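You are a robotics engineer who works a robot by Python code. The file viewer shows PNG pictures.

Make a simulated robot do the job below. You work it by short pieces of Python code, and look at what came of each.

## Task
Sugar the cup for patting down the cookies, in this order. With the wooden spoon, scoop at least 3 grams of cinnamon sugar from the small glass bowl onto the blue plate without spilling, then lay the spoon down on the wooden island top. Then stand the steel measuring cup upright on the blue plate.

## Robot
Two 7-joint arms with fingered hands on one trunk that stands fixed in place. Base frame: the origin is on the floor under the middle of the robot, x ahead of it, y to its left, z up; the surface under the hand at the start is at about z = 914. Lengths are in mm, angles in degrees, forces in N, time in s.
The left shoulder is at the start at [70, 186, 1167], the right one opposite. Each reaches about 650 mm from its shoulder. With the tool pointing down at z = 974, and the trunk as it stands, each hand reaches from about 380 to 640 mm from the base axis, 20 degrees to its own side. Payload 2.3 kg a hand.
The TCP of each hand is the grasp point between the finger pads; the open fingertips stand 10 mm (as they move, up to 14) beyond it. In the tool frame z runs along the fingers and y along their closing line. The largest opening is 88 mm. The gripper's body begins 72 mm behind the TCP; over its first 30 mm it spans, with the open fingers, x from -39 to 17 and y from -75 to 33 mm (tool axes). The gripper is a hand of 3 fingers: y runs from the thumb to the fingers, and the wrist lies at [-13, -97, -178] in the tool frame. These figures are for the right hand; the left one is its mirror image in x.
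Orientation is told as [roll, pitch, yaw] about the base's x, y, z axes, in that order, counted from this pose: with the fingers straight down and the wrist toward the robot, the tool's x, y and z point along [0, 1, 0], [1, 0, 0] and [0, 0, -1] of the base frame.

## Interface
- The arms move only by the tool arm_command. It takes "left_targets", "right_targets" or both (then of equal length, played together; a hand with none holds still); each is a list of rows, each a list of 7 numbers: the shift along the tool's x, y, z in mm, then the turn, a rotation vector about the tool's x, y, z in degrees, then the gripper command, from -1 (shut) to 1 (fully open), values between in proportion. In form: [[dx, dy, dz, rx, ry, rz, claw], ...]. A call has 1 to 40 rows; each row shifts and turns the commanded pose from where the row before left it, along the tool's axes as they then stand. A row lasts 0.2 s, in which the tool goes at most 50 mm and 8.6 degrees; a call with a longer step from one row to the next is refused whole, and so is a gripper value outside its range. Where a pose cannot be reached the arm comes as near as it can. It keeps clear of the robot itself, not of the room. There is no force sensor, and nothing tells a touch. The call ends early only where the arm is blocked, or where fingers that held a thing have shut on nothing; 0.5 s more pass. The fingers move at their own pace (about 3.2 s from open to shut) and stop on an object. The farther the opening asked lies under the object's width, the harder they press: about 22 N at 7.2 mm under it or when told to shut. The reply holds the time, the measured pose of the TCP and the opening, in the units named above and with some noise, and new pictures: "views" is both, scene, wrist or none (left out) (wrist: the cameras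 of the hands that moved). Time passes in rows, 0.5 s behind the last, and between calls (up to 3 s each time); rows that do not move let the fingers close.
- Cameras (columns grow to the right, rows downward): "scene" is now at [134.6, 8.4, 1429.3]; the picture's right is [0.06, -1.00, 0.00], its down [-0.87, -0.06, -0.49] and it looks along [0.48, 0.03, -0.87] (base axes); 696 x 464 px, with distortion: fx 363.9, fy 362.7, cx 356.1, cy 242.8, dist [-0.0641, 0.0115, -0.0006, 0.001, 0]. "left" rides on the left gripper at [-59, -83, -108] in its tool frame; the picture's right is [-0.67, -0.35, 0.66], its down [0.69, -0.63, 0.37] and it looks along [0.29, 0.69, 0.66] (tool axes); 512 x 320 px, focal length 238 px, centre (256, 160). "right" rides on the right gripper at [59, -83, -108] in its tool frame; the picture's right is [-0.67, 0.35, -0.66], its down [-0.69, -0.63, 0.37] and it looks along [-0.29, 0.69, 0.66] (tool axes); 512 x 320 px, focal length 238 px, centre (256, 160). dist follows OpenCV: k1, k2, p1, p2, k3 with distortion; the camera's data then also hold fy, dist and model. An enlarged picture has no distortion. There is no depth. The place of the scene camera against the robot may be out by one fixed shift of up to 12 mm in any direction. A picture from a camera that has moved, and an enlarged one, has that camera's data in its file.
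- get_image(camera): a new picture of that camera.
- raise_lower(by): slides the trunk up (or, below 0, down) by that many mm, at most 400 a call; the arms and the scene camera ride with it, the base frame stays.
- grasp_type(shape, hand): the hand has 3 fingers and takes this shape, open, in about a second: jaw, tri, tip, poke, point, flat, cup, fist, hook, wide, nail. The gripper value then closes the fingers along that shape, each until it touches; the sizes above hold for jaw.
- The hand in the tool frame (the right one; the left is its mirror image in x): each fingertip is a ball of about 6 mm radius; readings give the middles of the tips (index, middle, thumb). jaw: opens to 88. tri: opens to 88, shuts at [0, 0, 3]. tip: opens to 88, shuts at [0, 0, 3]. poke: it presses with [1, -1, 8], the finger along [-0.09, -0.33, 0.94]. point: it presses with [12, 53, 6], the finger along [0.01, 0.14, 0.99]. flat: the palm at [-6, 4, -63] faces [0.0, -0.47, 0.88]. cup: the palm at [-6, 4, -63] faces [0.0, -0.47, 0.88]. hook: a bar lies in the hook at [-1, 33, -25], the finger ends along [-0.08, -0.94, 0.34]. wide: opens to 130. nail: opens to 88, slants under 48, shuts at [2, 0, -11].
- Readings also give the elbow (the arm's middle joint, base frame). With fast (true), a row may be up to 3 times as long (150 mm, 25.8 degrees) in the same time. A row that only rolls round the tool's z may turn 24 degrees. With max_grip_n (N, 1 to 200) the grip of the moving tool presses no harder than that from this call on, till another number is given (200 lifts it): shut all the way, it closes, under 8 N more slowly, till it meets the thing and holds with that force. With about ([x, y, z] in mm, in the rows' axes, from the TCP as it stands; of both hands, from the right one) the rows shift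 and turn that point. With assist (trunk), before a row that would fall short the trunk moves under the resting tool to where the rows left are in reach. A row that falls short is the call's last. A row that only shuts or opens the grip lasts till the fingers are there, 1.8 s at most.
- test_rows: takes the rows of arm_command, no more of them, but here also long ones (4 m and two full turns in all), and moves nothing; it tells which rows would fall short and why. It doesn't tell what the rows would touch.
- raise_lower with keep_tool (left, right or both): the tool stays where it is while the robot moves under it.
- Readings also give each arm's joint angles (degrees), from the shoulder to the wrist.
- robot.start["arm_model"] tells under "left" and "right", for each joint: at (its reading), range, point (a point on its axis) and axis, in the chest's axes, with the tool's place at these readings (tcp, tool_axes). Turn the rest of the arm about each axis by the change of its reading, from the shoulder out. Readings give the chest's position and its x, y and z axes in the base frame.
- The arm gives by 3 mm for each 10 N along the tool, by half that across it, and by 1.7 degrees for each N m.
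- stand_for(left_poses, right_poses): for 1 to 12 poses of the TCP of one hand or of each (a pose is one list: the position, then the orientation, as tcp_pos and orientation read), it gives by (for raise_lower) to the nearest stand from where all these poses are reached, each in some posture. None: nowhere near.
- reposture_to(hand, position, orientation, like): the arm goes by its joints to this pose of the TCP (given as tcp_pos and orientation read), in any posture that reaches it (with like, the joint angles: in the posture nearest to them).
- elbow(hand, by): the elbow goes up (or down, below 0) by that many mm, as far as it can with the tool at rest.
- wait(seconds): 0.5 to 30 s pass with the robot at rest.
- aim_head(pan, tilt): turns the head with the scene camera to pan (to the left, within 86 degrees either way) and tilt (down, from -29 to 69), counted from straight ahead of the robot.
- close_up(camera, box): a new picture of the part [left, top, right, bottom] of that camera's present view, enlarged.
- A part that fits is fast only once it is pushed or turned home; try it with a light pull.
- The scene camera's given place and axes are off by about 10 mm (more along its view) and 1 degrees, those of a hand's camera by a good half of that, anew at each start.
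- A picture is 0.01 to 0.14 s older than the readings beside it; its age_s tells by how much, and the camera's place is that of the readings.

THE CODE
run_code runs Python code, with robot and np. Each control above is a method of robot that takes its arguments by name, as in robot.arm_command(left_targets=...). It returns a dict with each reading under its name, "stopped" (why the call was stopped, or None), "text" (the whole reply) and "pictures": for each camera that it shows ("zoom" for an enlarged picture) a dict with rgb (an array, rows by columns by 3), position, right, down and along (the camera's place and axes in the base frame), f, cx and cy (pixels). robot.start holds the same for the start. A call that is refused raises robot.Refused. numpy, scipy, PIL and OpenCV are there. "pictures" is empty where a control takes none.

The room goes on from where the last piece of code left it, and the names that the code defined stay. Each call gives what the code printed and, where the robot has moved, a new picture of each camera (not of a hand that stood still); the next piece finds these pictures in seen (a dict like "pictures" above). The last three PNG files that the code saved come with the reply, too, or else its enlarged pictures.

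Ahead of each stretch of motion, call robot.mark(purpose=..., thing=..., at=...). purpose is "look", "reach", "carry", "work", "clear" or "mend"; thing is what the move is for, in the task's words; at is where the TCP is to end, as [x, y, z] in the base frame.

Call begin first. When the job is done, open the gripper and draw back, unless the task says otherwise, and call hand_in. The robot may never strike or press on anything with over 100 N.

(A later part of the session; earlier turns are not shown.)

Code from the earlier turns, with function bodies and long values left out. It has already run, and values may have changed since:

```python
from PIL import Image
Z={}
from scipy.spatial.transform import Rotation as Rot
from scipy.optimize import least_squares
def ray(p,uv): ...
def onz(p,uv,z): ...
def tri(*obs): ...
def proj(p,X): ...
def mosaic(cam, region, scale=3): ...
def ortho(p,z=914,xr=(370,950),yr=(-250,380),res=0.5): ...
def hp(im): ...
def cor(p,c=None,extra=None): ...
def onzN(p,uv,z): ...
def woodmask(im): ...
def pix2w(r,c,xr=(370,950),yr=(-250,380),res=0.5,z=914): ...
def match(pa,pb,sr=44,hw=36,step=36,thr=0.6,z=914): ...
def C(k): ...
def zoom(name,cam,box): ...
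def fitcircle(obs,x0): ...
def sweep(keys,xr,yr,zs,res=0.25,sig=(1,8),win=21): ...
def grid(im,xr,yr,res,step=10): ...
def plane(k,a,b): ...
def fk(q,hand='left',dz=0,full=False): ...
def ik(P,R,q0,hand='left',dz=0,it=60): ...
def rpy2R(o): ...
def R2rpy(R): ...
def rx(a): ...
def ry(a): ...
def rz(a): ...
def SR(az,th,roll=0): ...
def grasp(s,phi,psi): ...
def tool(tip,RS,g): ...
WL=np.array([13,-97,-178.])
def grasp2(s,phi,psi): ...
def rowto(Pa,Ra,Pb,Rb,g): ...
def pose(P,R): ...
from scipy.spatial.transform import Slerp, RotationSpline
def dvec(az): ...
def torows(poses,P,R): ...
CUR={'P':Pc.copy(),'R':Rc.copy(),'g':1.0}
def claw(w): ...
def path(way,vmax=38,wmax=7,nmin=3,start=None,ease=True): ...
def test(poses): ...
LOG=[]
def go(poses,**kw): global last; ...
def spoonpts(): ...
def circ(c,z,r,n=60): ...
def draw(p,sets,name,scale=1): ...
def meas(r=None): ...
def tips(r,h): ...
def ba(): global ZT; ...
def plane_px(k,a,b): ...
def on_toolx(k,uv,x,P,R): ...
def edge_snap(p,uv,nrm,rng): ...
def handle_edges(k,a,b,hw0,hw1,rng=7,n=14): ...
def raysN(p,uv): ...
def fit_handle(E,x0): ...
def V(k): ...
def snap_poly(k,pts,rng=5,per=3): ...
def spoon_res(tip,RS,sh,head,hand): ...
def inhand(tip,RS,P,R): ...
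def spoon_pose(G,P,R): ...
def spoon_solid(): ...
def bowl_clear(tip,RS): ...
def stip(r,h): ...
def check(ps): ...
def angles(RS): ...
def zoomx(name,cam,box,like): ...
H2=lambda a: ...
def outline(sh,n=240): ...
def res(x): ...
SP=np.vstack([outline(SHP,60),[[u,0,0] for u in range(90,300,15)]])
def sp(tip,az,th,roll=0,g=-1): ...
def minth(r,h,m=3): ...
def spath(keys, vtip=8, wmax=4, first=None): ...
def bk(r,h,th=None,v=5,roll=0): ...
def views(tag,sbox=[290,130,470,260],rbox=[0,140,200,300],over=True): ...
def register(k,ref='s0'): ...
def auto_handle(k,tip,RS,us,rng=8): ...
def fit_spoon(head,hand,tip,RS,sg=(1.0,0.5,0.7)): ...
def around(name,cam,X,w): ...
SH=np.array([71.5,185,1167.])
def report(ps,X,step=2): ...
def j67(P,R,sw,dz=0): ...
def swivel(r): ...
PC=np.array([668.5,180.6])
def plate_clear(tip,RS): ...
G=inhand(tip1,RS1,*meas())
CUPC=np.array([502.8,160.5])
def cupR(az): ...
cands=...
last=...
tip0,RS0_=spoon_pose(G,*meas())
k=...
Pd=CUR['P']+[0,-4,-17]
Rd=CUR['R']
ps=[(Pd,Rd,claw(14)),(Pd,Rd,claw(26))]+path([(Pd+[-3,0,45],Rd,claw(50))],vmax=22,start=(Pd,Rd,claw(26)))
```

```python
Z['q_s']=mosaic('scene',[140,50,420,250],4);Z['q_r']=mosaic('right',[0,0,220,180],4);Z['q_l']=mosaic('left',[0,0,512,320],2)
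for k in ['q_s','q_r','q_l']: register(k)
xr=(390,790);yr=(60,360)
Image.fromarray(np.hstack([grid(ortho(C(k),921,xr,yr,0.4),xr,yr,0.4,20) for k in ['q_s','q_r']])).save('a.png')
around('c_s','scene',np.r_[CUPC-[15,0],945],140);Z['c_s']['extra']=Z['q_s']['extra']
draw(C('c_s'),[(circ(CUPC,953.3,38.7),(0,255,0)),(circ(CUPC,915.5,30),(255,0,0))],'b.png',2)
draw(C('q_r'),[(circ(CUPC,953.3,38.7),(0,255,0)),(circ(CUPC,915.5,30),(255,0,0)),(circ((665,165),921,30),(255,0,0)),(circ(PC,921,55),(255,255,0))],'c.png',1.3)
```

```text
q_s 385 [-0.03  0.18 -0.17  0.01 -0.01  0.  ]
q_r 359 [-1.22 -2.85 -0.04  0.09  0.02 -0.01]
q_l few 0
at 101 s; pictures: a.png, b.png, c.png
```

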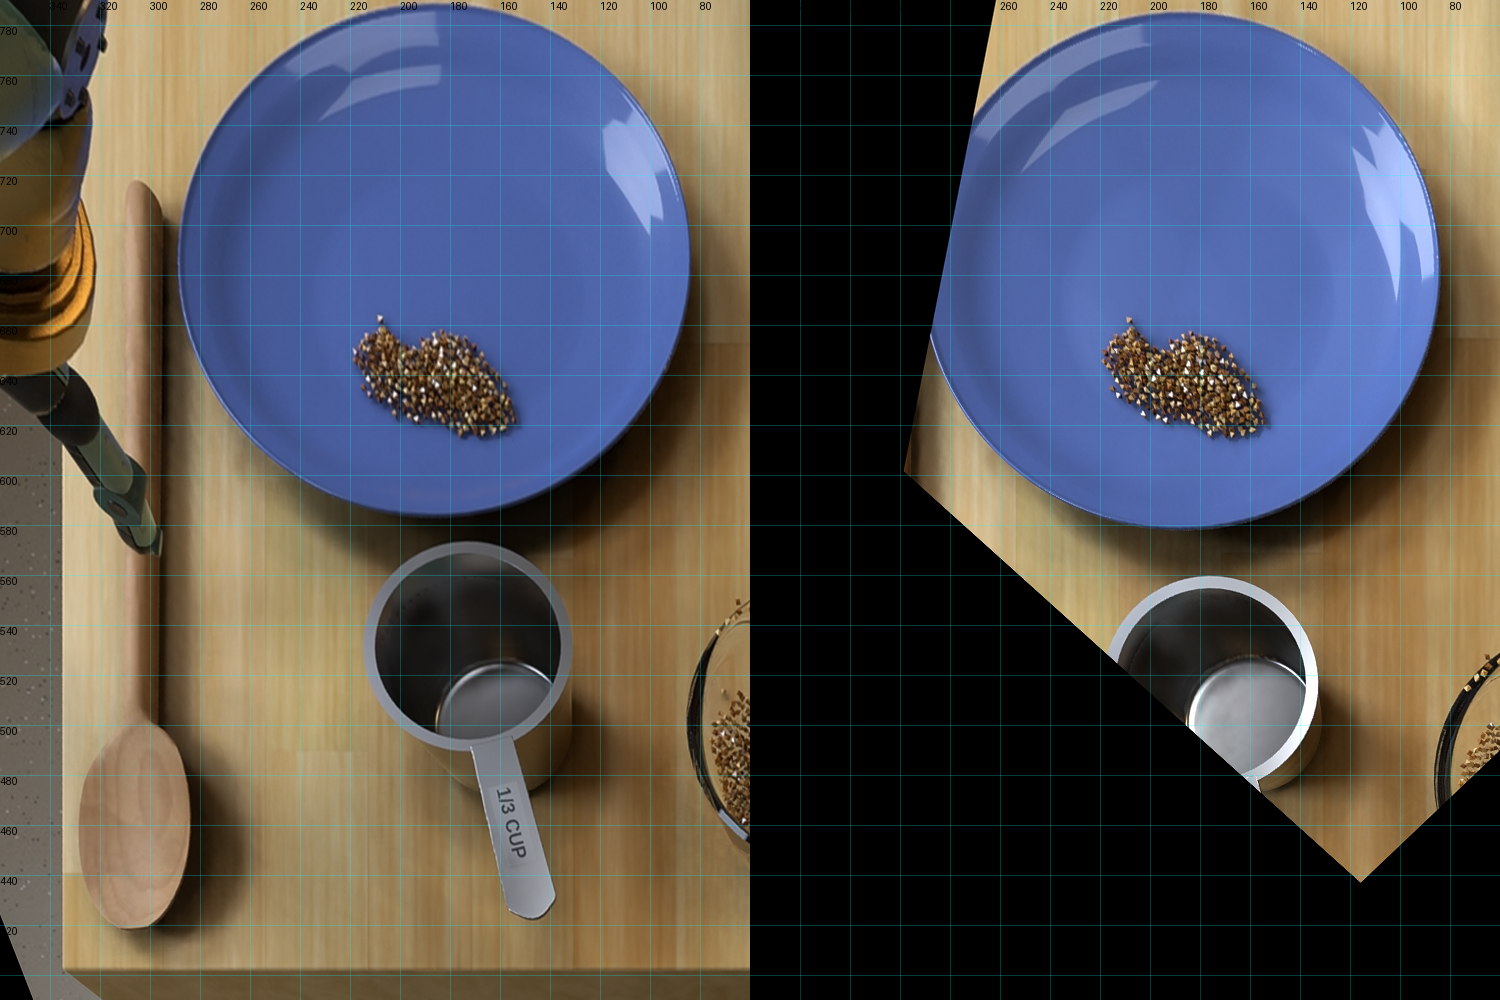

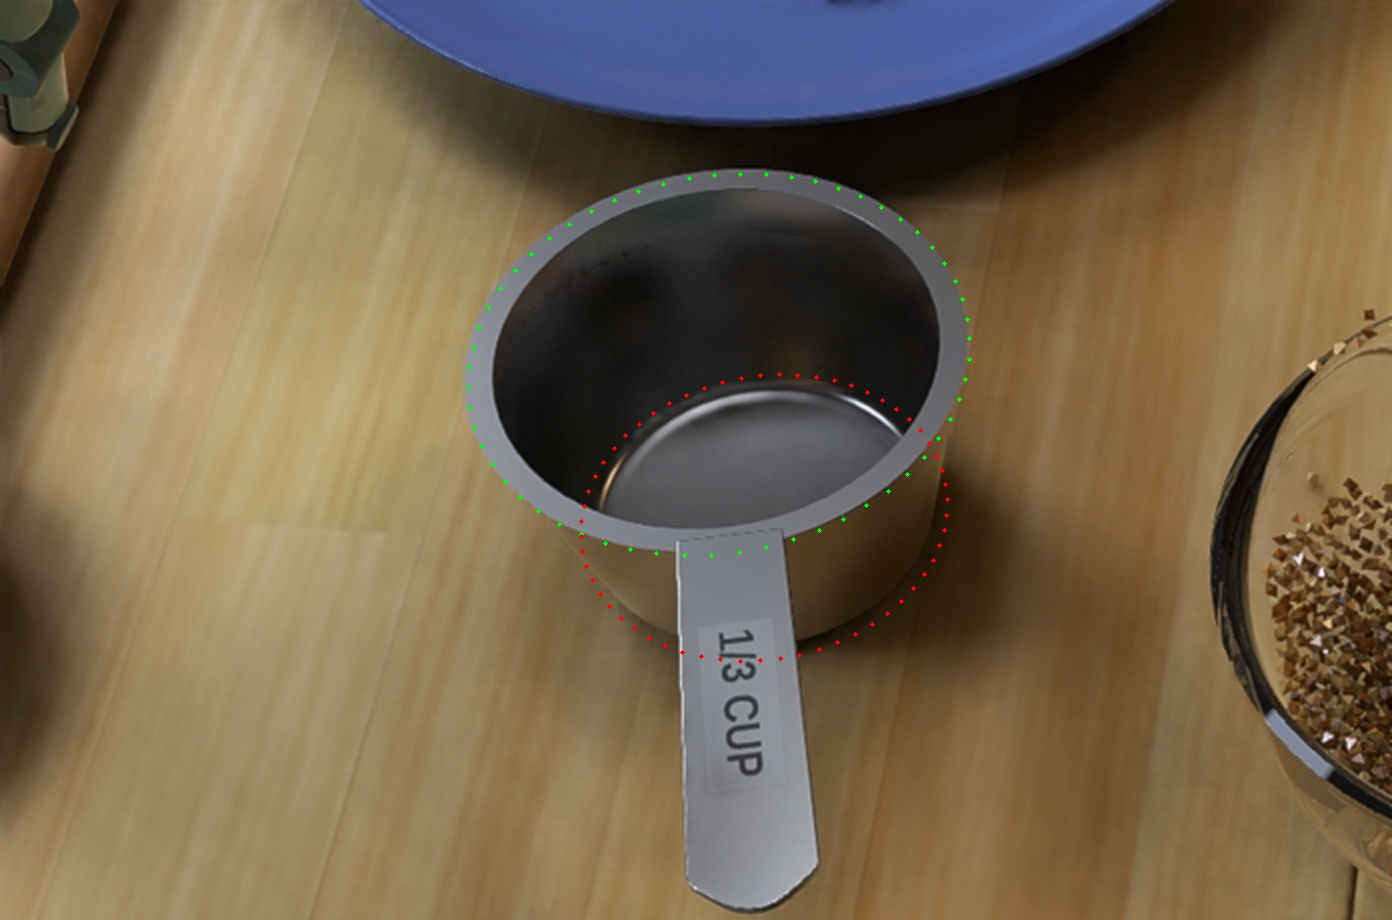

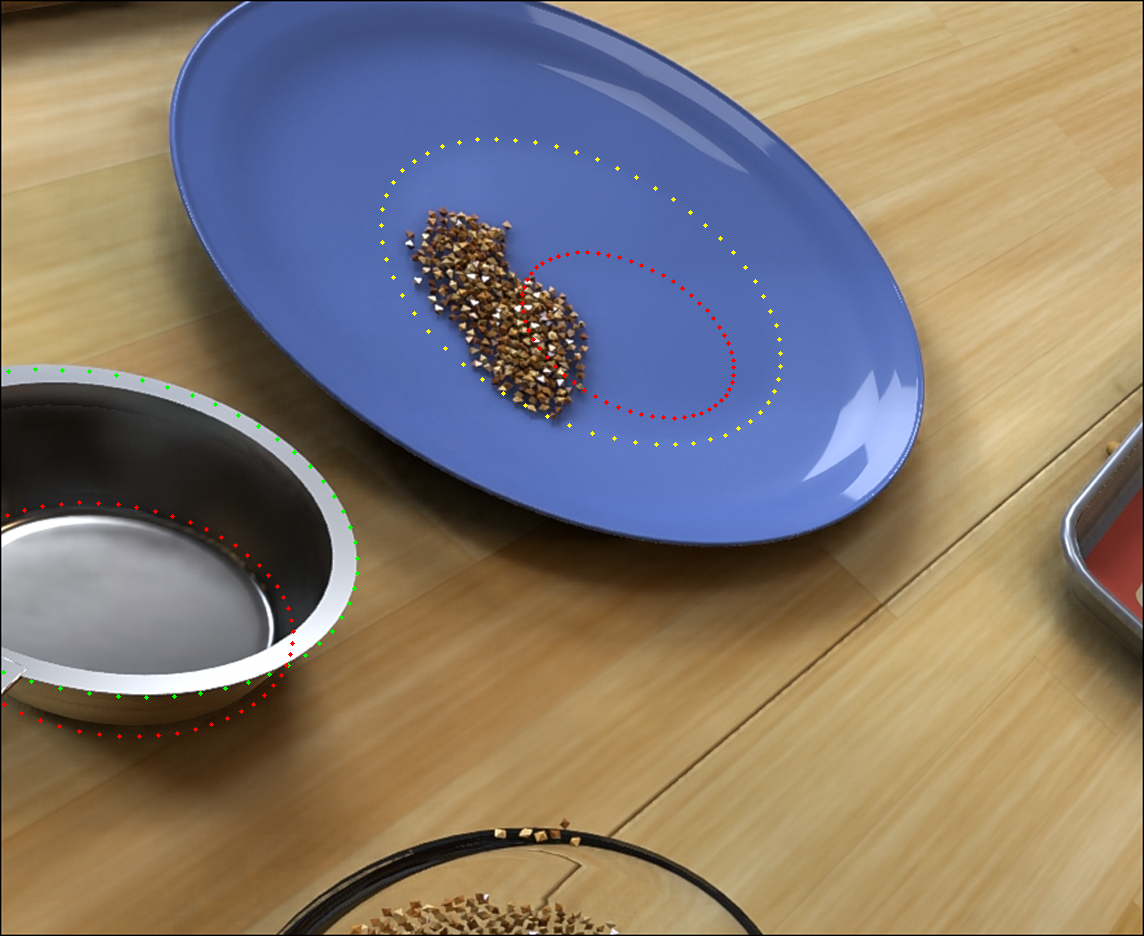

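```python
CUPC=np.array([503.4,160.7])
OFF=np.array([0.5,0.8,0.0]);ROFF=CUR['R']@meas()[1].T
Rk=ROFF@cupR(0);Pk=np.r_[CUPC+[-1.5,0],936.5]
ps=path([(Pk+[4,35,58]+OFF,Slerp([0,1],Rot.from_matrix([CUR['R'],Rk]))(0.85).as_matrix(),1),(Pk+[0,0,40]+OFF,Rk,1)],vmax=28,wmax=6)
robot.mark(purpose='reach',thing='steel measuring cup',at=[float(v) for v in Pk.round()])
print([(p.round()) for p,r,g in ps])
if test(ps): go(ps)
Z['q_s']=mosaic('scene',[140,50,420,250],4);Z['q_l']=mosaic('left',[0,0,512,320],2);Z['q_r']=mosaic('right',[0,0,220,180],4)
T=tips(last,'left');print(T)
for k,n in [('q_l','a.png'),('q_s','b.png')]: draw(C(k),[(circ(CUPC,953.3,38.7),(0,255,0)),(T,(255,255,0))],n,1)
```

```text
[array([535., 301., 974.]), array([531., 291., 979.]), array([525., 275., 986.]), array([519., 255., 991.]), array([513., 231., 994.]), array([508., 204., 994.]), array([504., 180., 989.]), array([503., 167., 980.]), array([502., 162., 976.])]
9 rows: every row is in reach
t: 104.1
left_tcp_pos: [501.1, 160.6, 975.7]
left_orientation: [-41.8, -3.3, 89.8]
left_finger_gap: 82.2
left_shape: jaw
left_fingertips: [[-4.8, 48.2, 3.2], [9.4, 49.9, 4.6], [-0.1, -49.9, 0.9]]
left_joint angles: [133.9, -10.0, 22.7, 97.3, 93.2, 61.1, 9.8]
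left_elbow: [247.7, 138.5, 1247.0]
right_tcp_pos: [452.9, -40.1, 1161.5]
right_orientation: [-0.1, 0.0, -0.1]
right_finger_gap: 87.7
right_shape: jaw
right_fingertips: [[4.5, 49.0, 1.3], [-8.2, 50.2, 3.3], [-0.1, -49.6, 1.4]]
right_joint angles: [162.6, -10.3, 21.4, 69.4, -13.9, -57.0, 28.4]
right_elbow: [161.4, -135.1, 1317.2]
left joints allow a turn about the tool's z of: [30.0, -240.0]
trunk travel left (down, up): [-667.0, 173.0]
chest position: [4.9, 0.3, 1108.8]
chest axes: [[1.0, 0.0, -0.0049], [0.0, 1.0, -0.0002], [0.0049, 0.0002, 1.0]]
head pan, tilt: [3.7, 60.7]
stopped None aim [502.4, 161.5, 976.5, -42.1, -2.8, 89.8]
[[506.97896079 208.65299943 979.28706927]
 [497.33444165 210.9887678  968.89392554]
 [501.60064946 110.81547697 972.2242819 ]]
at 108 s; pictures: scene, left, a.png, b.png
```

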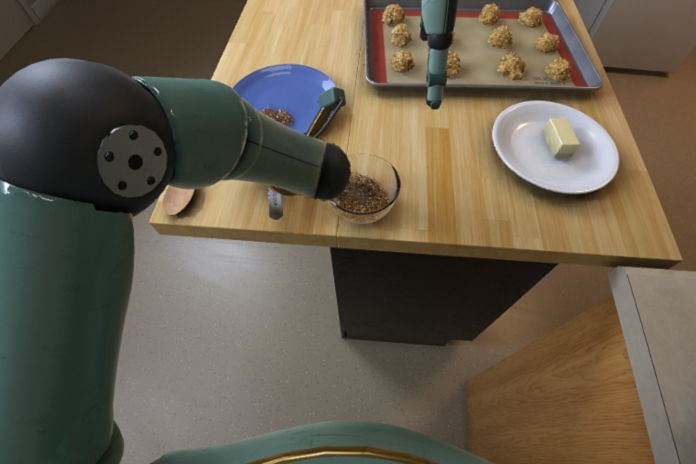

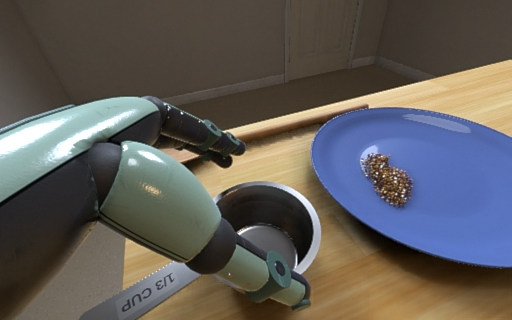

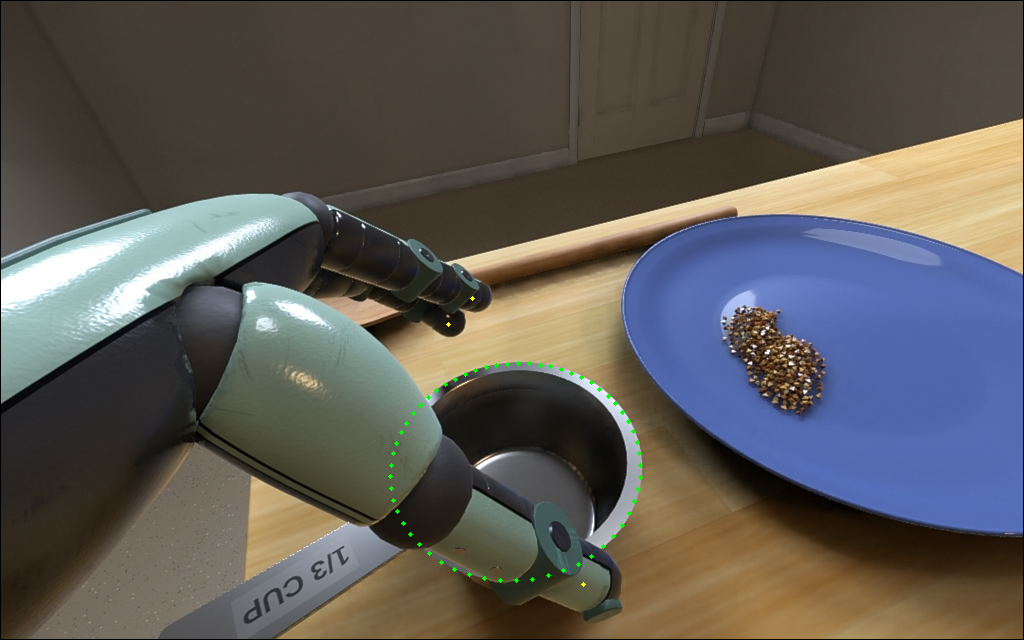

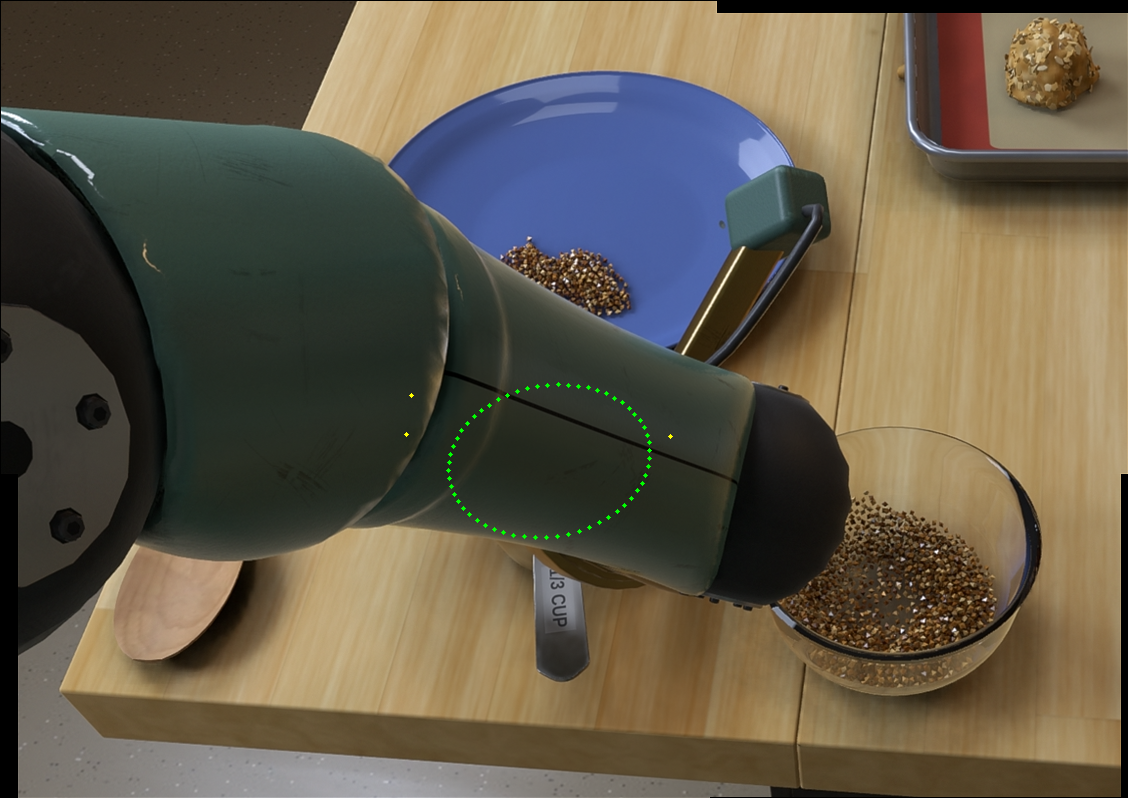

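```python
OFF=CUR['P']-meas()[0]
Pq=Pk+OFF
ps=path([(Pq,Rk,1)],vmax=18);ps+=[(Pq,Rk,1),(Pq,Rk,-1),(Pq,Rk,-1)]
if test(ps): go(ps,max_grip_n=7)
```

```text
8 rows: every row is in reach
t: 114.1
left_tcp_pos: [502.5, 160.4, 936.5]
left_orientation: [-41.8, -3.3, 89.8]
left_finger_gap: 67.2
left_shape: jaw
left_fingertips: [[-5.1, 43.2, 3.6], [10.3, 31.0, 3.5], [-1.3, -39.5, 3.1]]
left_joint angles: [125.8, -10.4, 22.1, 95.6, 87.4, 62.2, 16.3]
left_elbow: [264.8, 134.1, 1225.3]
right_tcp_pos: [452.7, -39.8, 1161.6]
right_orientation: [-0.1, 0.0, -0.1]
right_finger_gap: 87.7
right_shape: jaw
right_fingertips: [[4.5, 49.0, 1.3], [-8.2, 50.2, 3.3], [-0.1, -49.6, 1.4]]
right_joint angles: [162.7, -10.3, 21.4, 69.8, -13.9, -56.7, 28.5]
right_elbow: [154.1, -138.1, 1316.7]
left joints allow a turn about the tool's z of: [50.0, -250.0]
trunk travel left (down, up): [-667.0, 173.0]
chest position: [4.7, -0.2, 1109.6]
chest axes: [[1.0, 0.0001, -0.0048], [-0.0001, 1.0, -0.0004], [0.0048, 0.0004, 1.0]]
head pan, tilt: [3.7, 60.7]
stopped None aim [503.2, 161.6, 937.3, -42.1, -2.8, 89.8]
at 114 s; pictures: scene, left
```

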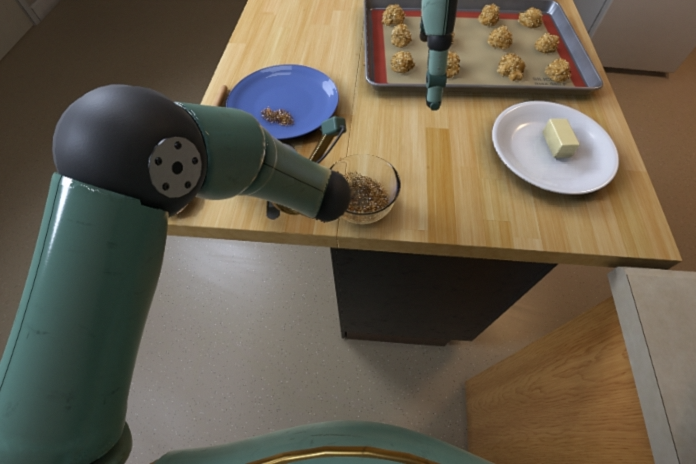

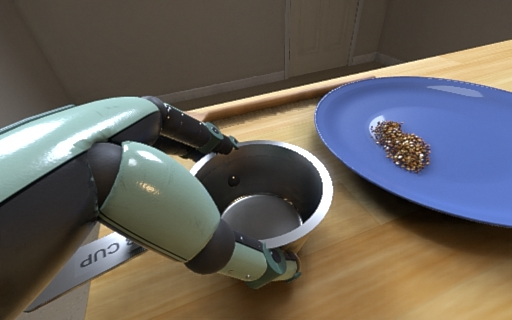

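```python
Z['q_l']=mosaic('left',[0,0,512,320],2);Z['q_r']=mosaic('right',[0,0,220,280],3);register('q_r');register('q_l')
T=tips(last,'left');print(T)
for k,n in [('q_l','a.png'),('q_r','b.png')]: draw(C(k),[(circ(CUPC,953.3,38.7),(0,255,0)),(T,(255,255,0))],n,1)
```

```text
q_r 461 [-1.06 -3.03  1.06  0.09  0.08  0.03]
q_l 68 [-0.16 -0.27 -0.08  0.05  0.19 -0.06]
[[508.85180901 203.46526396 939.70118136]
 [497.26442794 191.91245138 928.82574477]
 [505.39798911 121.03829285 932.78413277]]
at 114 s; pictures: a.png, b.png
```

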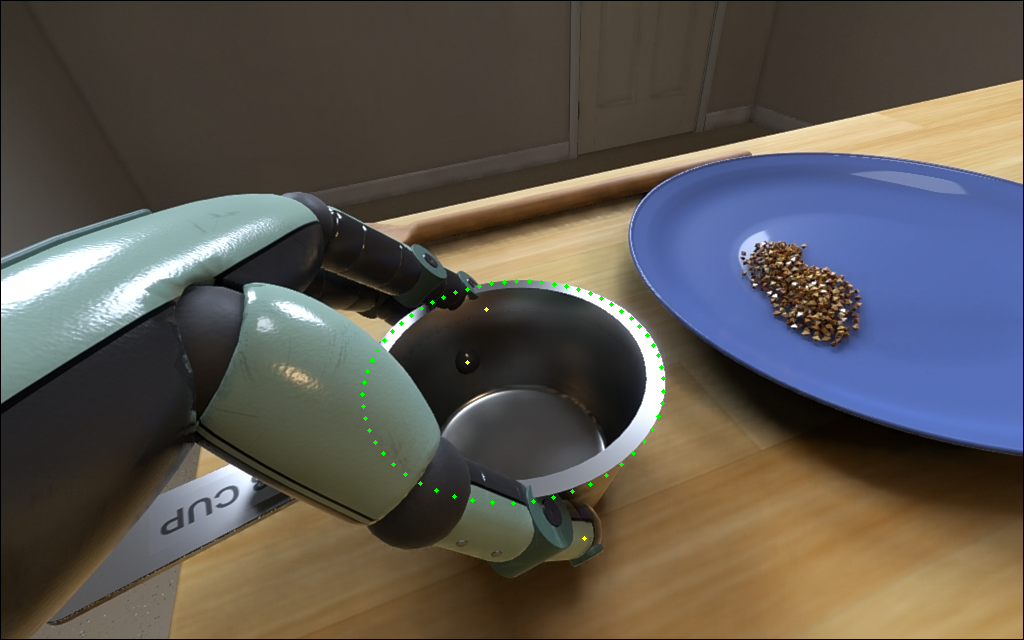

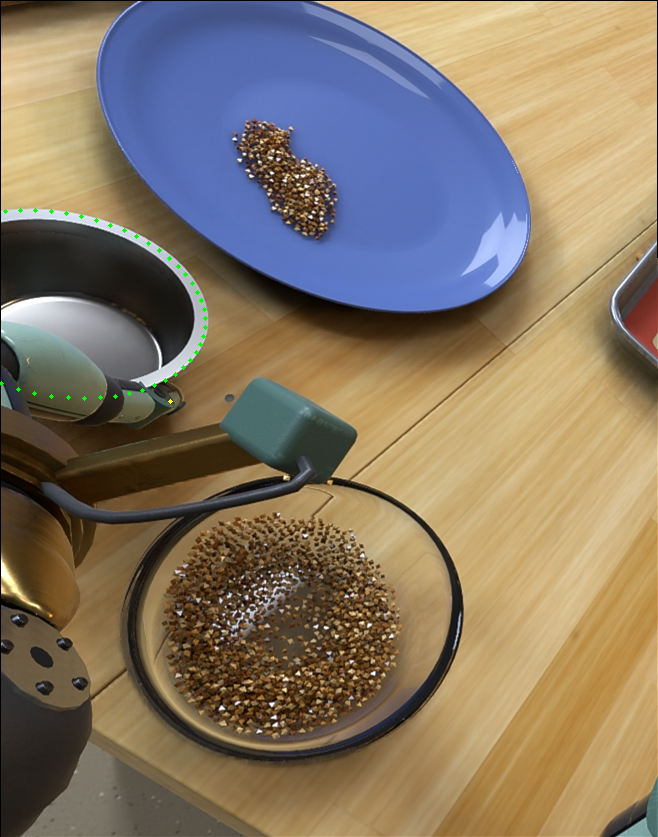

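```python
Pm,Rm=meas();OFF=CUR['P']-Pm;ROFF=CUR['R']@Rm.T
CB=Rm.T@(np.array([503.6,161.3,915.3])-Pm);CR=Rm.T.copy()   # cup bottom centre and axes in the tool
def cp(b,yaw,g=-1,tilt=np.eye(3)):
    R=tilt@rz(yaw)@CR.T;return (np.array(b)-R@CB+OFF,ROFF@R,g)
TG=np.array([664.,167.])
ps=path([cp((508,161.5,952),-1),cp((585,164,964),-21),cp(np.r_[TG-[6,0],955],-39),cp(np.r_[TG,940],-40)],vmax=20,wmax=5)
print([round(np.linalg.norm(P+R@WL-(SH-[1.5,0,58]))) for P,R,g in ps+[cp(np.r_[TG,920],-40)]])
robot.mark(purpose='carry',thing='steel measuring cup, onto the blue plate',at=[float(v) for v in cp(np.r_[TG,920],-40)[0].round()])
if test(ps+[cp(np.r_[TG,919],-40)]): go(ps)
```

```text
[333, 331, 331, 334, 340, 347, 356, 366, 379, 393, 409, 423, 428, 429, 431]
15 rows: every row is in reach
t: 117.5
left_tcp_pos: [667.0, 169.5, 960.9]
left_orientation: [-42.2, -3.3, 50.2]
left_finger_gap: 64.1
left_shape: jaw
left_fingertips: [[-5.1, 40.9, 4.7], [9.3, 31.0, 4.4], [0.5, -38.2, 3.3]]
left_joint angles: [104.9, 7.6, 26.7, 44.0, 89.6, 22.6, -54.9]
left_elbow: [294.7, 204.3, 1146.9]
right_tcp_pos: [453.6, -37.6, 1161.3]
right_orientation: [-0.1, 0.0, -0.1]
right_finger_gap: 87.7
right_shape: jaw
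right_fingertips: [[4.5, 49.0, 1.3], [-8.2, 50.2, 3.3], [-0.1, -49.6, 1.4]]
right_joint angles: [163.0, -10.3, 21.4, 70.1, -13.8, -56.7, 28.5]
right_elbow: [155.7, -137.5, 1316.7]
left joints allow a turn about the tool's z of: [10.0, -10.0]
trunk travel left (down, up): [-667.0, 173.0]
chest position: [6.6, 1.7, 1109.4]
chest axes: [[1.0, 0.0, -0.0059], [0.0, 1.0, -0.001], [0.0059, 0.001, 1.0]]
head pan, tilt: [3.7, 60.7]
stopped None aim [663.3, 168.2, 962.0, -42.3, -3.1, 49.8]
at 118 s; pictures: scene, left
```

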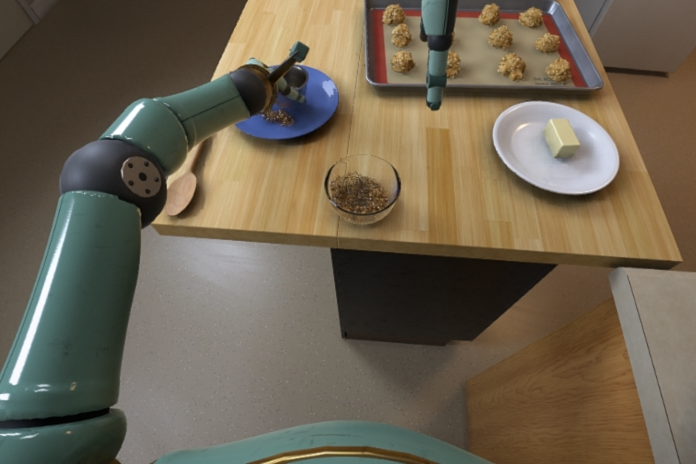

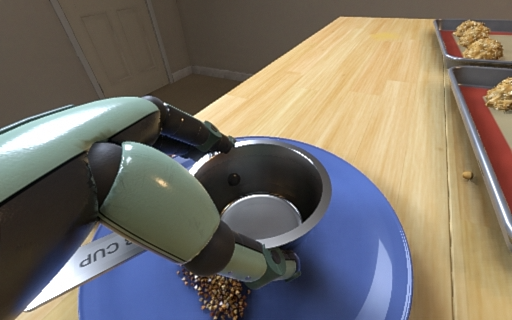

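```python
Z['q_l']=mosaic('left',[0,0,512,320],2);Z['q_r']=mosaic('right',[0,0,220,140],4);Z['q_s']=mosaic('scene',[200,30,400,170],5)
for k in ['q_s','q_r','q_l']: register(k)
def cup_pts(b,R): return b+np.vstack([circ((0,0),38,38.7),circ((0,0),0,27,30)])@R.T
Pm,Rm=meas();cb=Pm+Rm@CB;cR=Rm@CR;print(cb,cR[:,2])
for k,n in [('q_l','a.png'),('q_r','b.png'),('q_s','c.png')]: draw(C(k),[(cup_pts(cb,cR),(0,255,0)),(circ(TG,921,27),(255,0,0))],n,1)
```

```text
q_s 355 [-0.2   0.59 -0.08  0.05  0.01  0.  ]
q_r 242 [-1.03 -1.49 -0.12  0.14  0.05  0.09]
q_l 361 [-0.07  0.82 -0.63  0.07 -0.01 -0.01]
[668.53472298 169.39713774 939.70816089] [-0.0053538   0.00446244  0.99997571]
at 118 s; pictures: a.png, b.png, c.png
```

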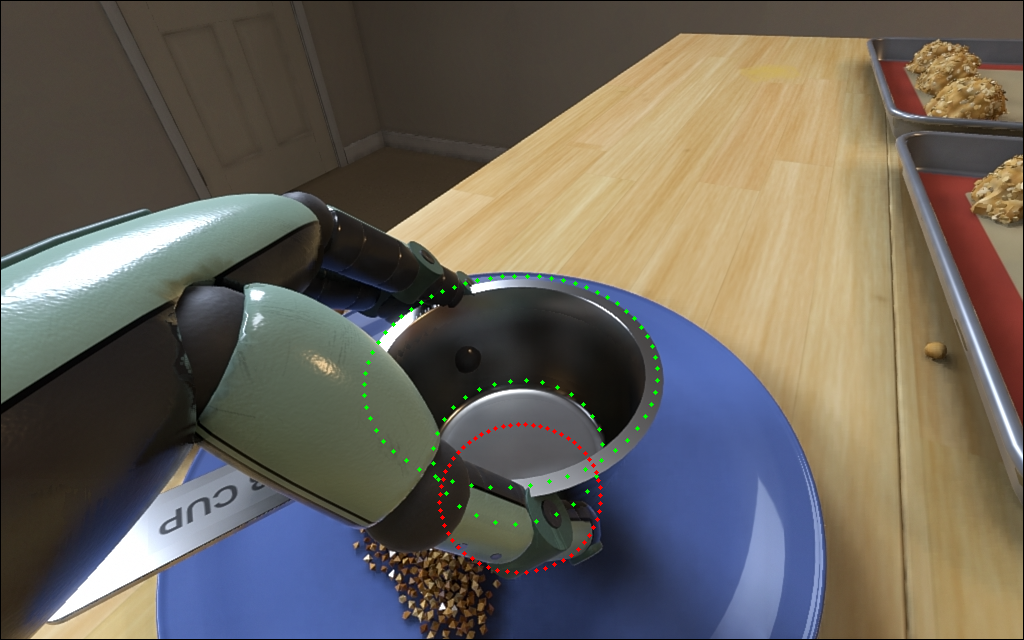

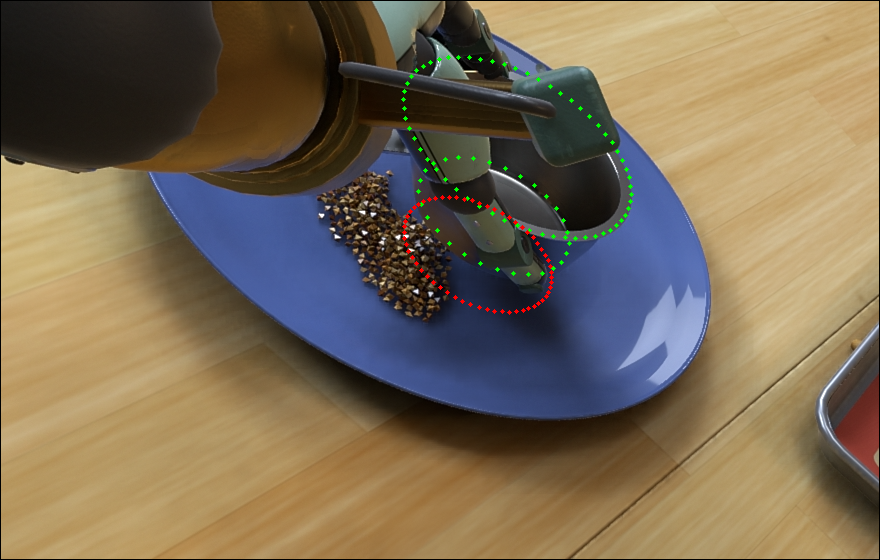

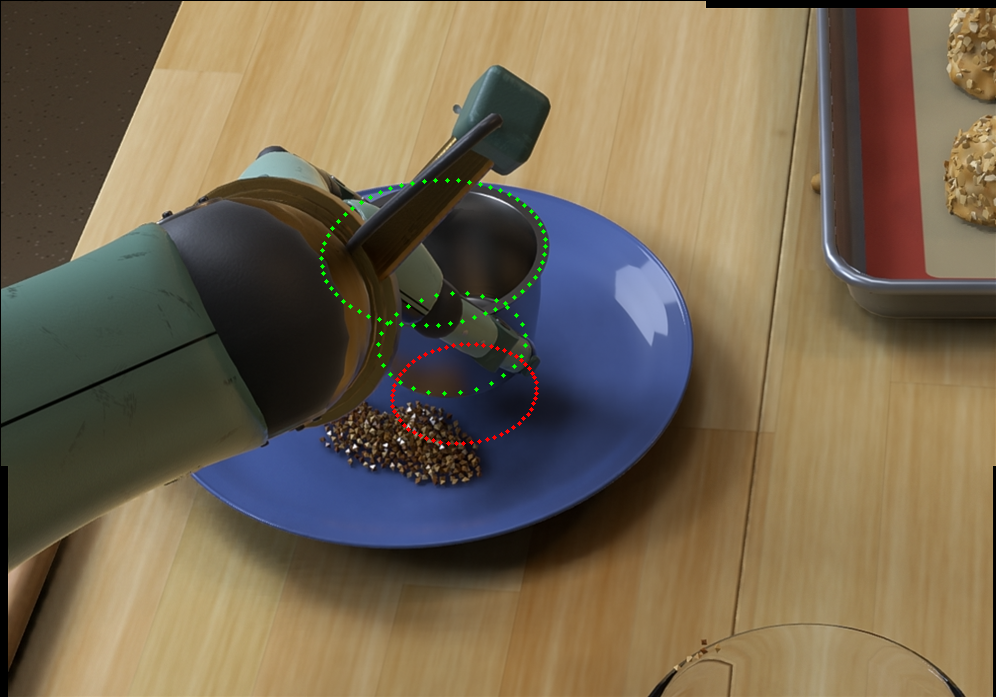

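```python
Pd=CUR['P']+[-2.5,-1,-19.5];Rd=CUR['R']
ps=path([(Pd,Rd,-1)],vmax=5)
if test(ps): go(ps)
```

```text
7 rows: every row is in reach
t: 119.5
left_tcp_pos: [662.7, 167.7, 942.9]
left_orientation: [-42.2, -3.3, 50.2]
left_finger_gap: 61.6
left_shape: jaw
left_fingertips: [[-6.0, 39.8, 3.7], [8.2, 30.7, 3.7], [-0.2, -37.6, 2.7]]
left_joint angles: [102.8, 6.7, 24.1, 44.1, 85.4, 20.8, -48.2]
left_elbow: [295.8, 203.9, 1141.3]
right_tcp_pos: [453.5, -37.9, 1161.2]
right_orientation: [-0.1, 0.0, -0.1]
right_finger_gap: 87.7
right_shape: jaw
right_fingertips: [[4.5, 49.0, 1.3], [-8.2, 50.2, 3.3], [-0.1, -49.6, 1.4]]
right_joint angles: [162.8, -10.3, 21.4, 69.9, -13.9, -56.7, 28.5]
right_elbow: [155.4, -137.0, 1314.5]
left joints allow a turn about the tool's z of: [0.0, -10.0]
trunk travel left (down, up): [-667.0, 173.0]
chest position: [5.6, -0.0, 1110.1]
chest axes: [[1.0, 0.0, -0.0053], [0.0, 1.0, -0.0008], [0.0053, 0.0008, 1.0]]
head pan, tilt: [3.7, 60.7]
stopped None aim [660.8, 167.2, 942.5, -42.3, -3.1, 49.8]
at 120 s; pictures: scene, left
```

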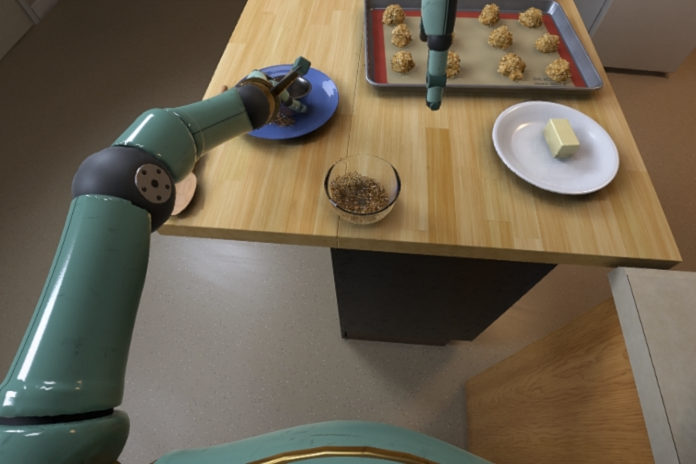

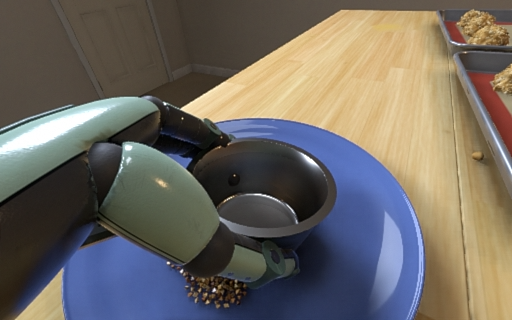

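```python
Z['q_l']=mosaic('left',[0,0,512,320],2);Z['q_r']=mosaic('right',[0,0,220,140],4);Z['q_s']=mosaic('scene',[200,30,400,170],5)
for k in ['q_s','q_r','q_l']: register(k)
Pm,Rm=meas();cb=Pm+Rm@CB;cR=Rm@CR;print(cb,cR[:,2])
for k,n in [('q_l','a.png'),('q_r','b.png'),('q_s','c.png')]: draw(C(k),[(cup_pts(cb,cR),(0,255,0))],n,1)
```

```text
q_s 431 [-0.03  0.51 -0.16  0.04 -0.    0.  ]
q_r 250 [-0.92 -1.69 -0.1   0.13  0.04  0.09]
q_l 359 [ 0.53  0.02 -0.83  0.13  0.02 -0.03]
[664.23472298 167.59713774 921.70816089] [-0.0053538   0.00446244  0.99997571]
at 125 s; pictures: a.png, b.png, c.png
```

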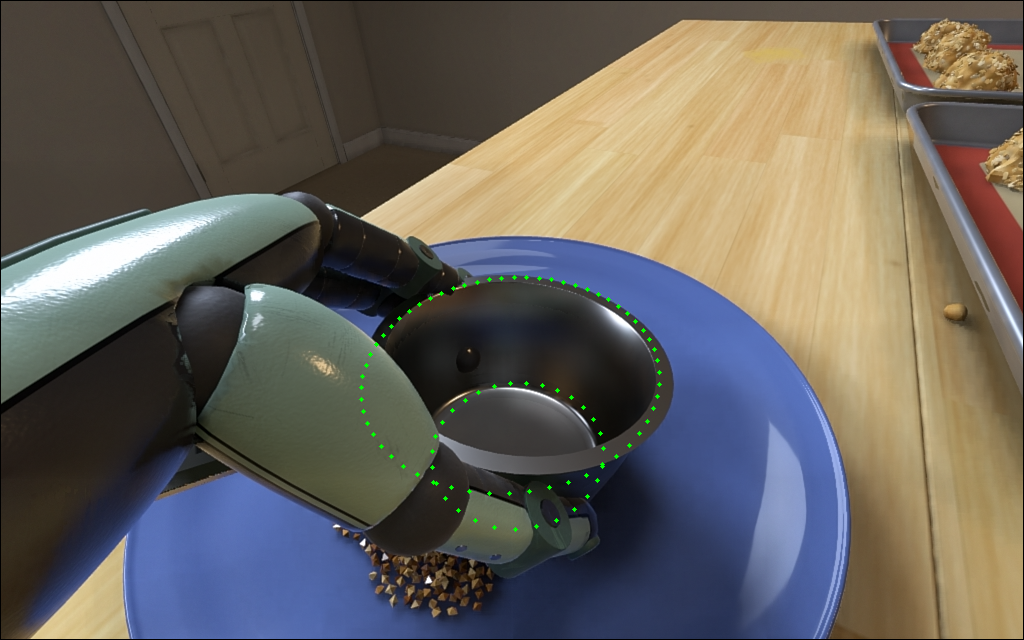

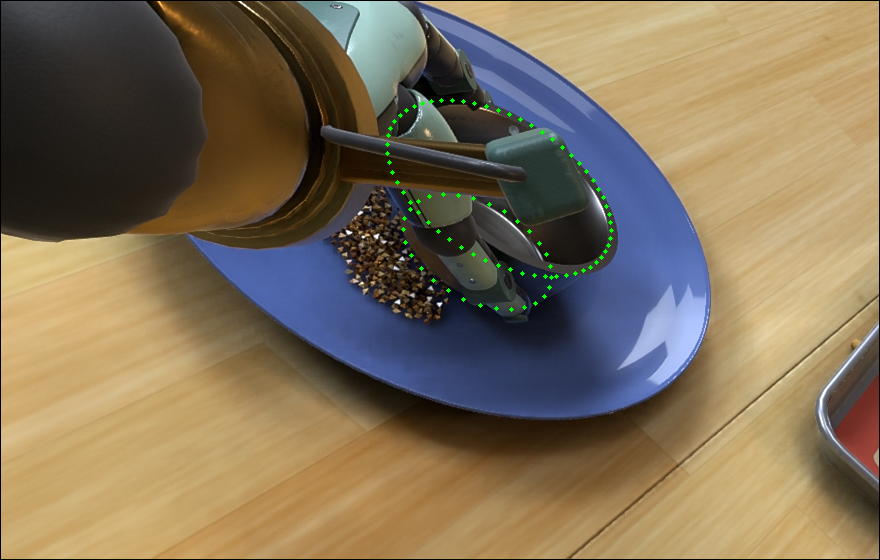

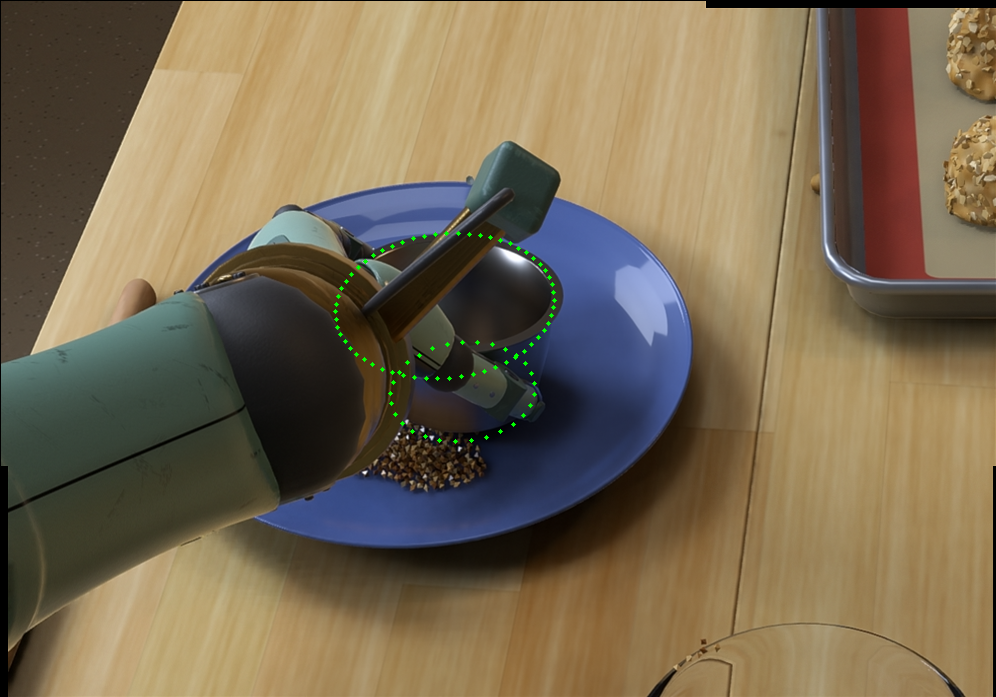

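```python
def fit_cup(obs,c0,n0=(0,0)):
    def mk(x):
        R=Rot.from_rotvec([-x[4],x[3],0],degrees=True).as_matrix();return x[:3],R
    def res(x):
        c,R=mk(x);n=R[:,2];r=[]
        for k,uv,rad in obs:
            o,d=raysN(C(k),uv);X=o+d*(((c-o)@n)/(d@n))[:,None];r.append(np.linalg.norm(X-c,axis=1)-rad)
        return np.concatenate(r)
    s=least_squares(res,np.r_[c0,n0],loss='soft_l1',f_scale=0.4);c,R=mk(s.x);b=c-38*R[:,2]
    E=b+circ((0,0),0,26)@R.T
    print('rim',c.round(1),'lean x,y',s.x[3:].round(1),'tilt',np.hypot(*s.x[3:]).round(1),'bottom',b.round(1),'edge z',E[:,2].min().round(1),E[:,2].max().round(1),'res',np.median(abs(s.fun)).round(2));return b,R
obs=[('q_l',snap_poly('q_l',[(490,279),(550,280),(610,300),(655,340),(674,385),(655,432),(610,461),(550,474),(490,470)],3),38.7),
('q_s',snap_poly('q_s',[(535,250),(556,272),(564,298),(553,326),(525,344),(490,351)],3),38.7),
('q_r',snap_poly('q_r',[(588,170),(608,205),(618,238),(608,264),(580,276),(545,272),(512,259)],3),38.7)]
b_,R_=fit_cup(obs,cb+[0,0,38],(8,0))
for k,n in [('q_l','a.png'),('q_s','c.png')]: draw(C(k),[(cup_pts(b_,R_),(0,255,0))],n,1)
```

```text
rim [664.6 164.4 964.7] lean x,y [ 8.1 -3.7] tilt 8.9 bottom [659.3 166.8 927.2] edge z 923.2 931.2 res 0.15
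at 125 s; pictures: a.png, c.png
```

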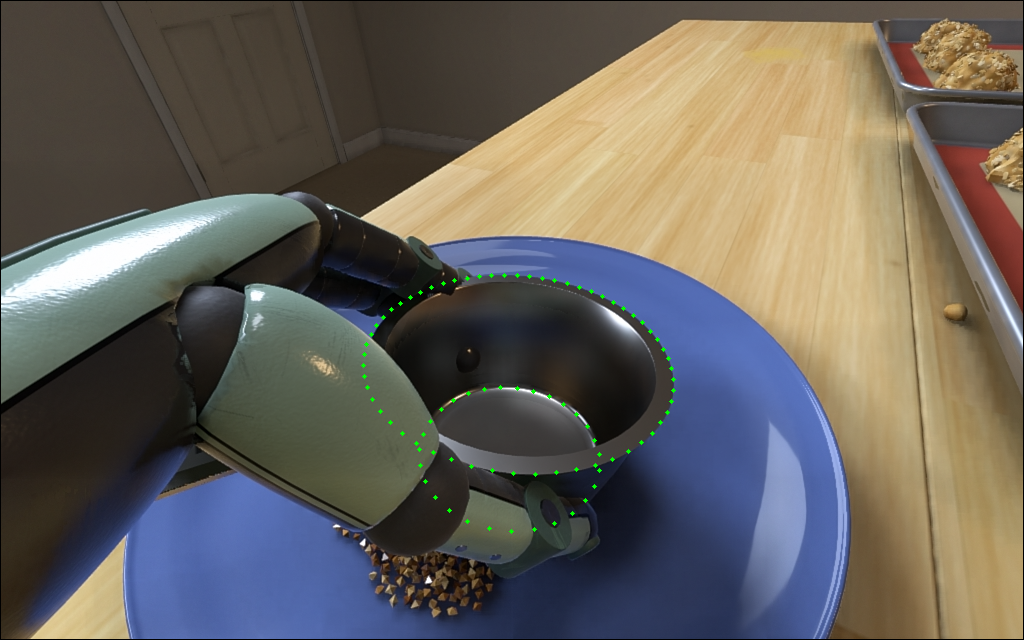

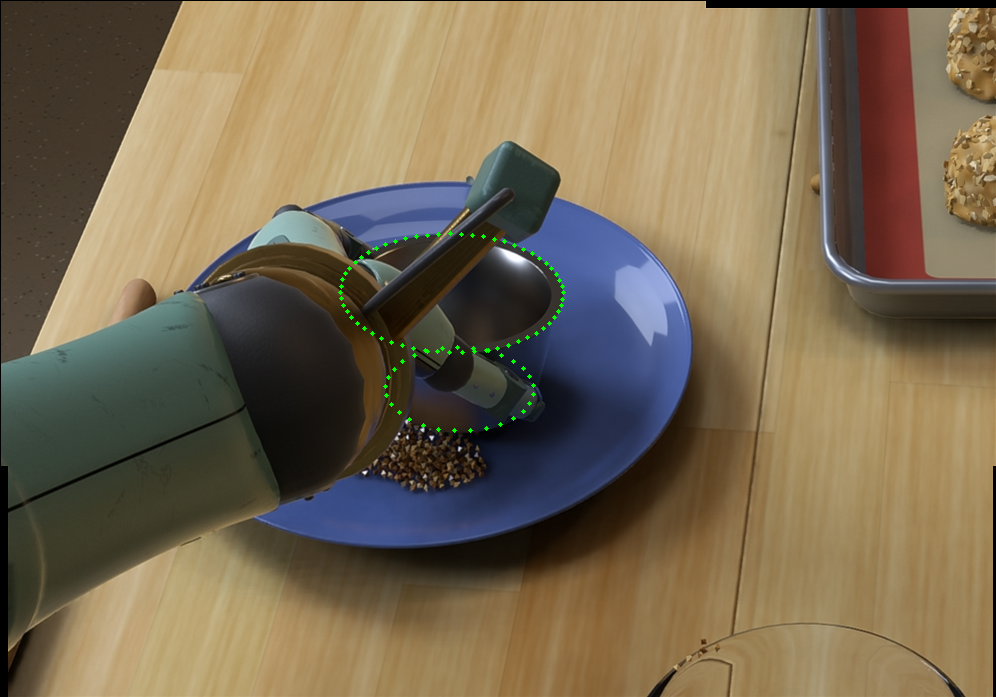

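```python
Pm,Rm=meas();OFF=CUR['P']-Pm;ROFF=CUR['R']@Rm.T
CB=Rm.T@(b_-Pm);CR=Rm.T@R_
TG=np.array([672.,159.5])
ps=path([cp((663,164.5,931.5),0),cp(np.r_[TG-[0.7,-0.4],929],0),cp(np.r_[TG,921.3],0)],vmax=4,wmax=2.5)
print([round(np.linalg.norm(P+R@WL-(SH-[1.5,0,58]))) for P,R,g in ps],[p.round() for p,r,g in ps][-1])
robot.mark(purpose='mend',thing='steel measuring cup, upright on the blue plate',at=[float(v) for v in ps[-1][0].round()])
if test(ps): go(ps)
```

```text
[427, 425, 422, 419, 418, 421, 424, 427, 428, 428, 428] [671. 161. 937.]
11 rows: every row is in reach
t: 127.7
left_tcp_pos: [673.2, 160.4, 936.6]
left_orientation: [-50.9, -5.5, 50.4]
left_finger_gap: 58.9
left_shape: jaw
left_fingertips: [[-4.2, 36.6, 5.1], [8.8, 29.8, 3.9], [-0.4, -36.7, 1.3]]
left_joint angles: [99.4, 5.4, 20.3, 44.2, 51.0, 17.1, -7.1]
left_elbow: [299.7, 200.5, 1122.4]
right_tcp_pos: [453.3, -38.1, 1161.3]
right_orientation: [-0.1, 0.0, -0.1]
right_finger_gap: 87.7
right_shape: jaw
right_fingertips: [[4.5, 49.0, 1.3], [-8.2, 50.2, 3.3], [-0.1, -49.6, 1.4]]
right_joint angles: [162.7, -10.3, 21.4, 69.6, -13.9, -56.9, 28.4]
right_elbow: [155.9, -135.1, 1314.3]
left joints allow a turn about the tool's z of: [0.0, 0.0]
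trunk travel left (down, up): [-667.0, 173.0]
chest position: [5.1, 2.0, 1109.4]
chest axes: [[1.0, 0.0, -0.0048], [0.0, 1.0, -0.0006], [0.0048, 0.0006, 1.0]]
head pan, tilt: [3.7, 60.7]
stopped None aim [671.3, 160.9, 936.8, -51.0, -5.3, 50.5]
at 128 s; pictures: scene, left
```

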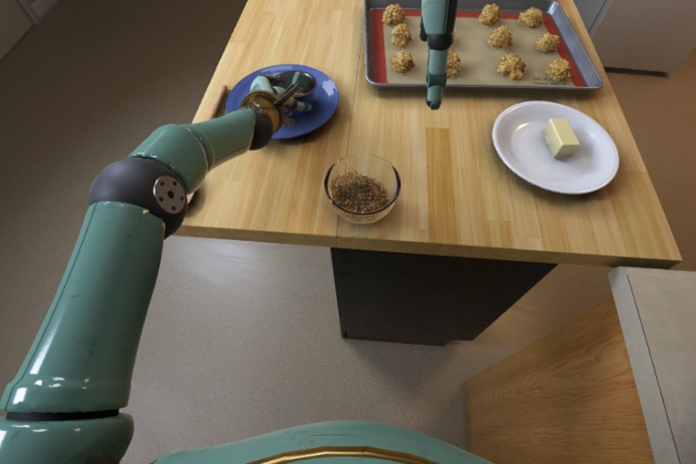

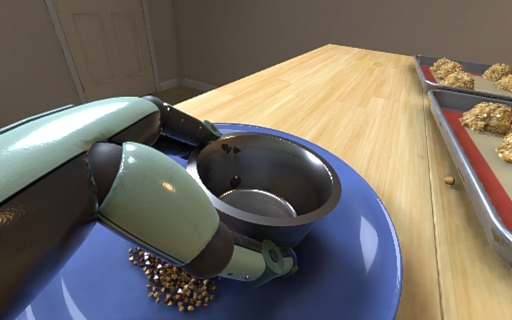

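```python
Z['q_l']=mosaic('left',[0,0,512,320],2);Z['q_r']=mosaic('right',[0,0,220,140],4);Z['q_s']=mosaic('scene',[200,30,400,170],5)
for k in ['q_s','q_r','q_l']: register(k)
Pm,Rm=meas();cb=Pm+Rm@CB;cR=Rm@CR;print(cb,cR[:,2])
for k,n in [('q_l','a.png'),('q_r','b.png'),('q_s','c.png')]: draw(C(k),[(cup_pts(cb,cR),(0,255,0))],n,1)
```

```text
q_s 438 [-0.21  0.66 -0.04  0.05  0.01  0.  ]
q_r 252 [-1.02 -1.77 -0.06  0.13  0.06  0.08]
q_l 336 [ 0.04 -0.01 -0.4   0.07  0.05 -0.12]
[672.00280463 158.50210833 920.66709298] [-0.00025678  0.00130387  0.99999912]
at 133 s; pictures: a.png, b.png, c.png
```

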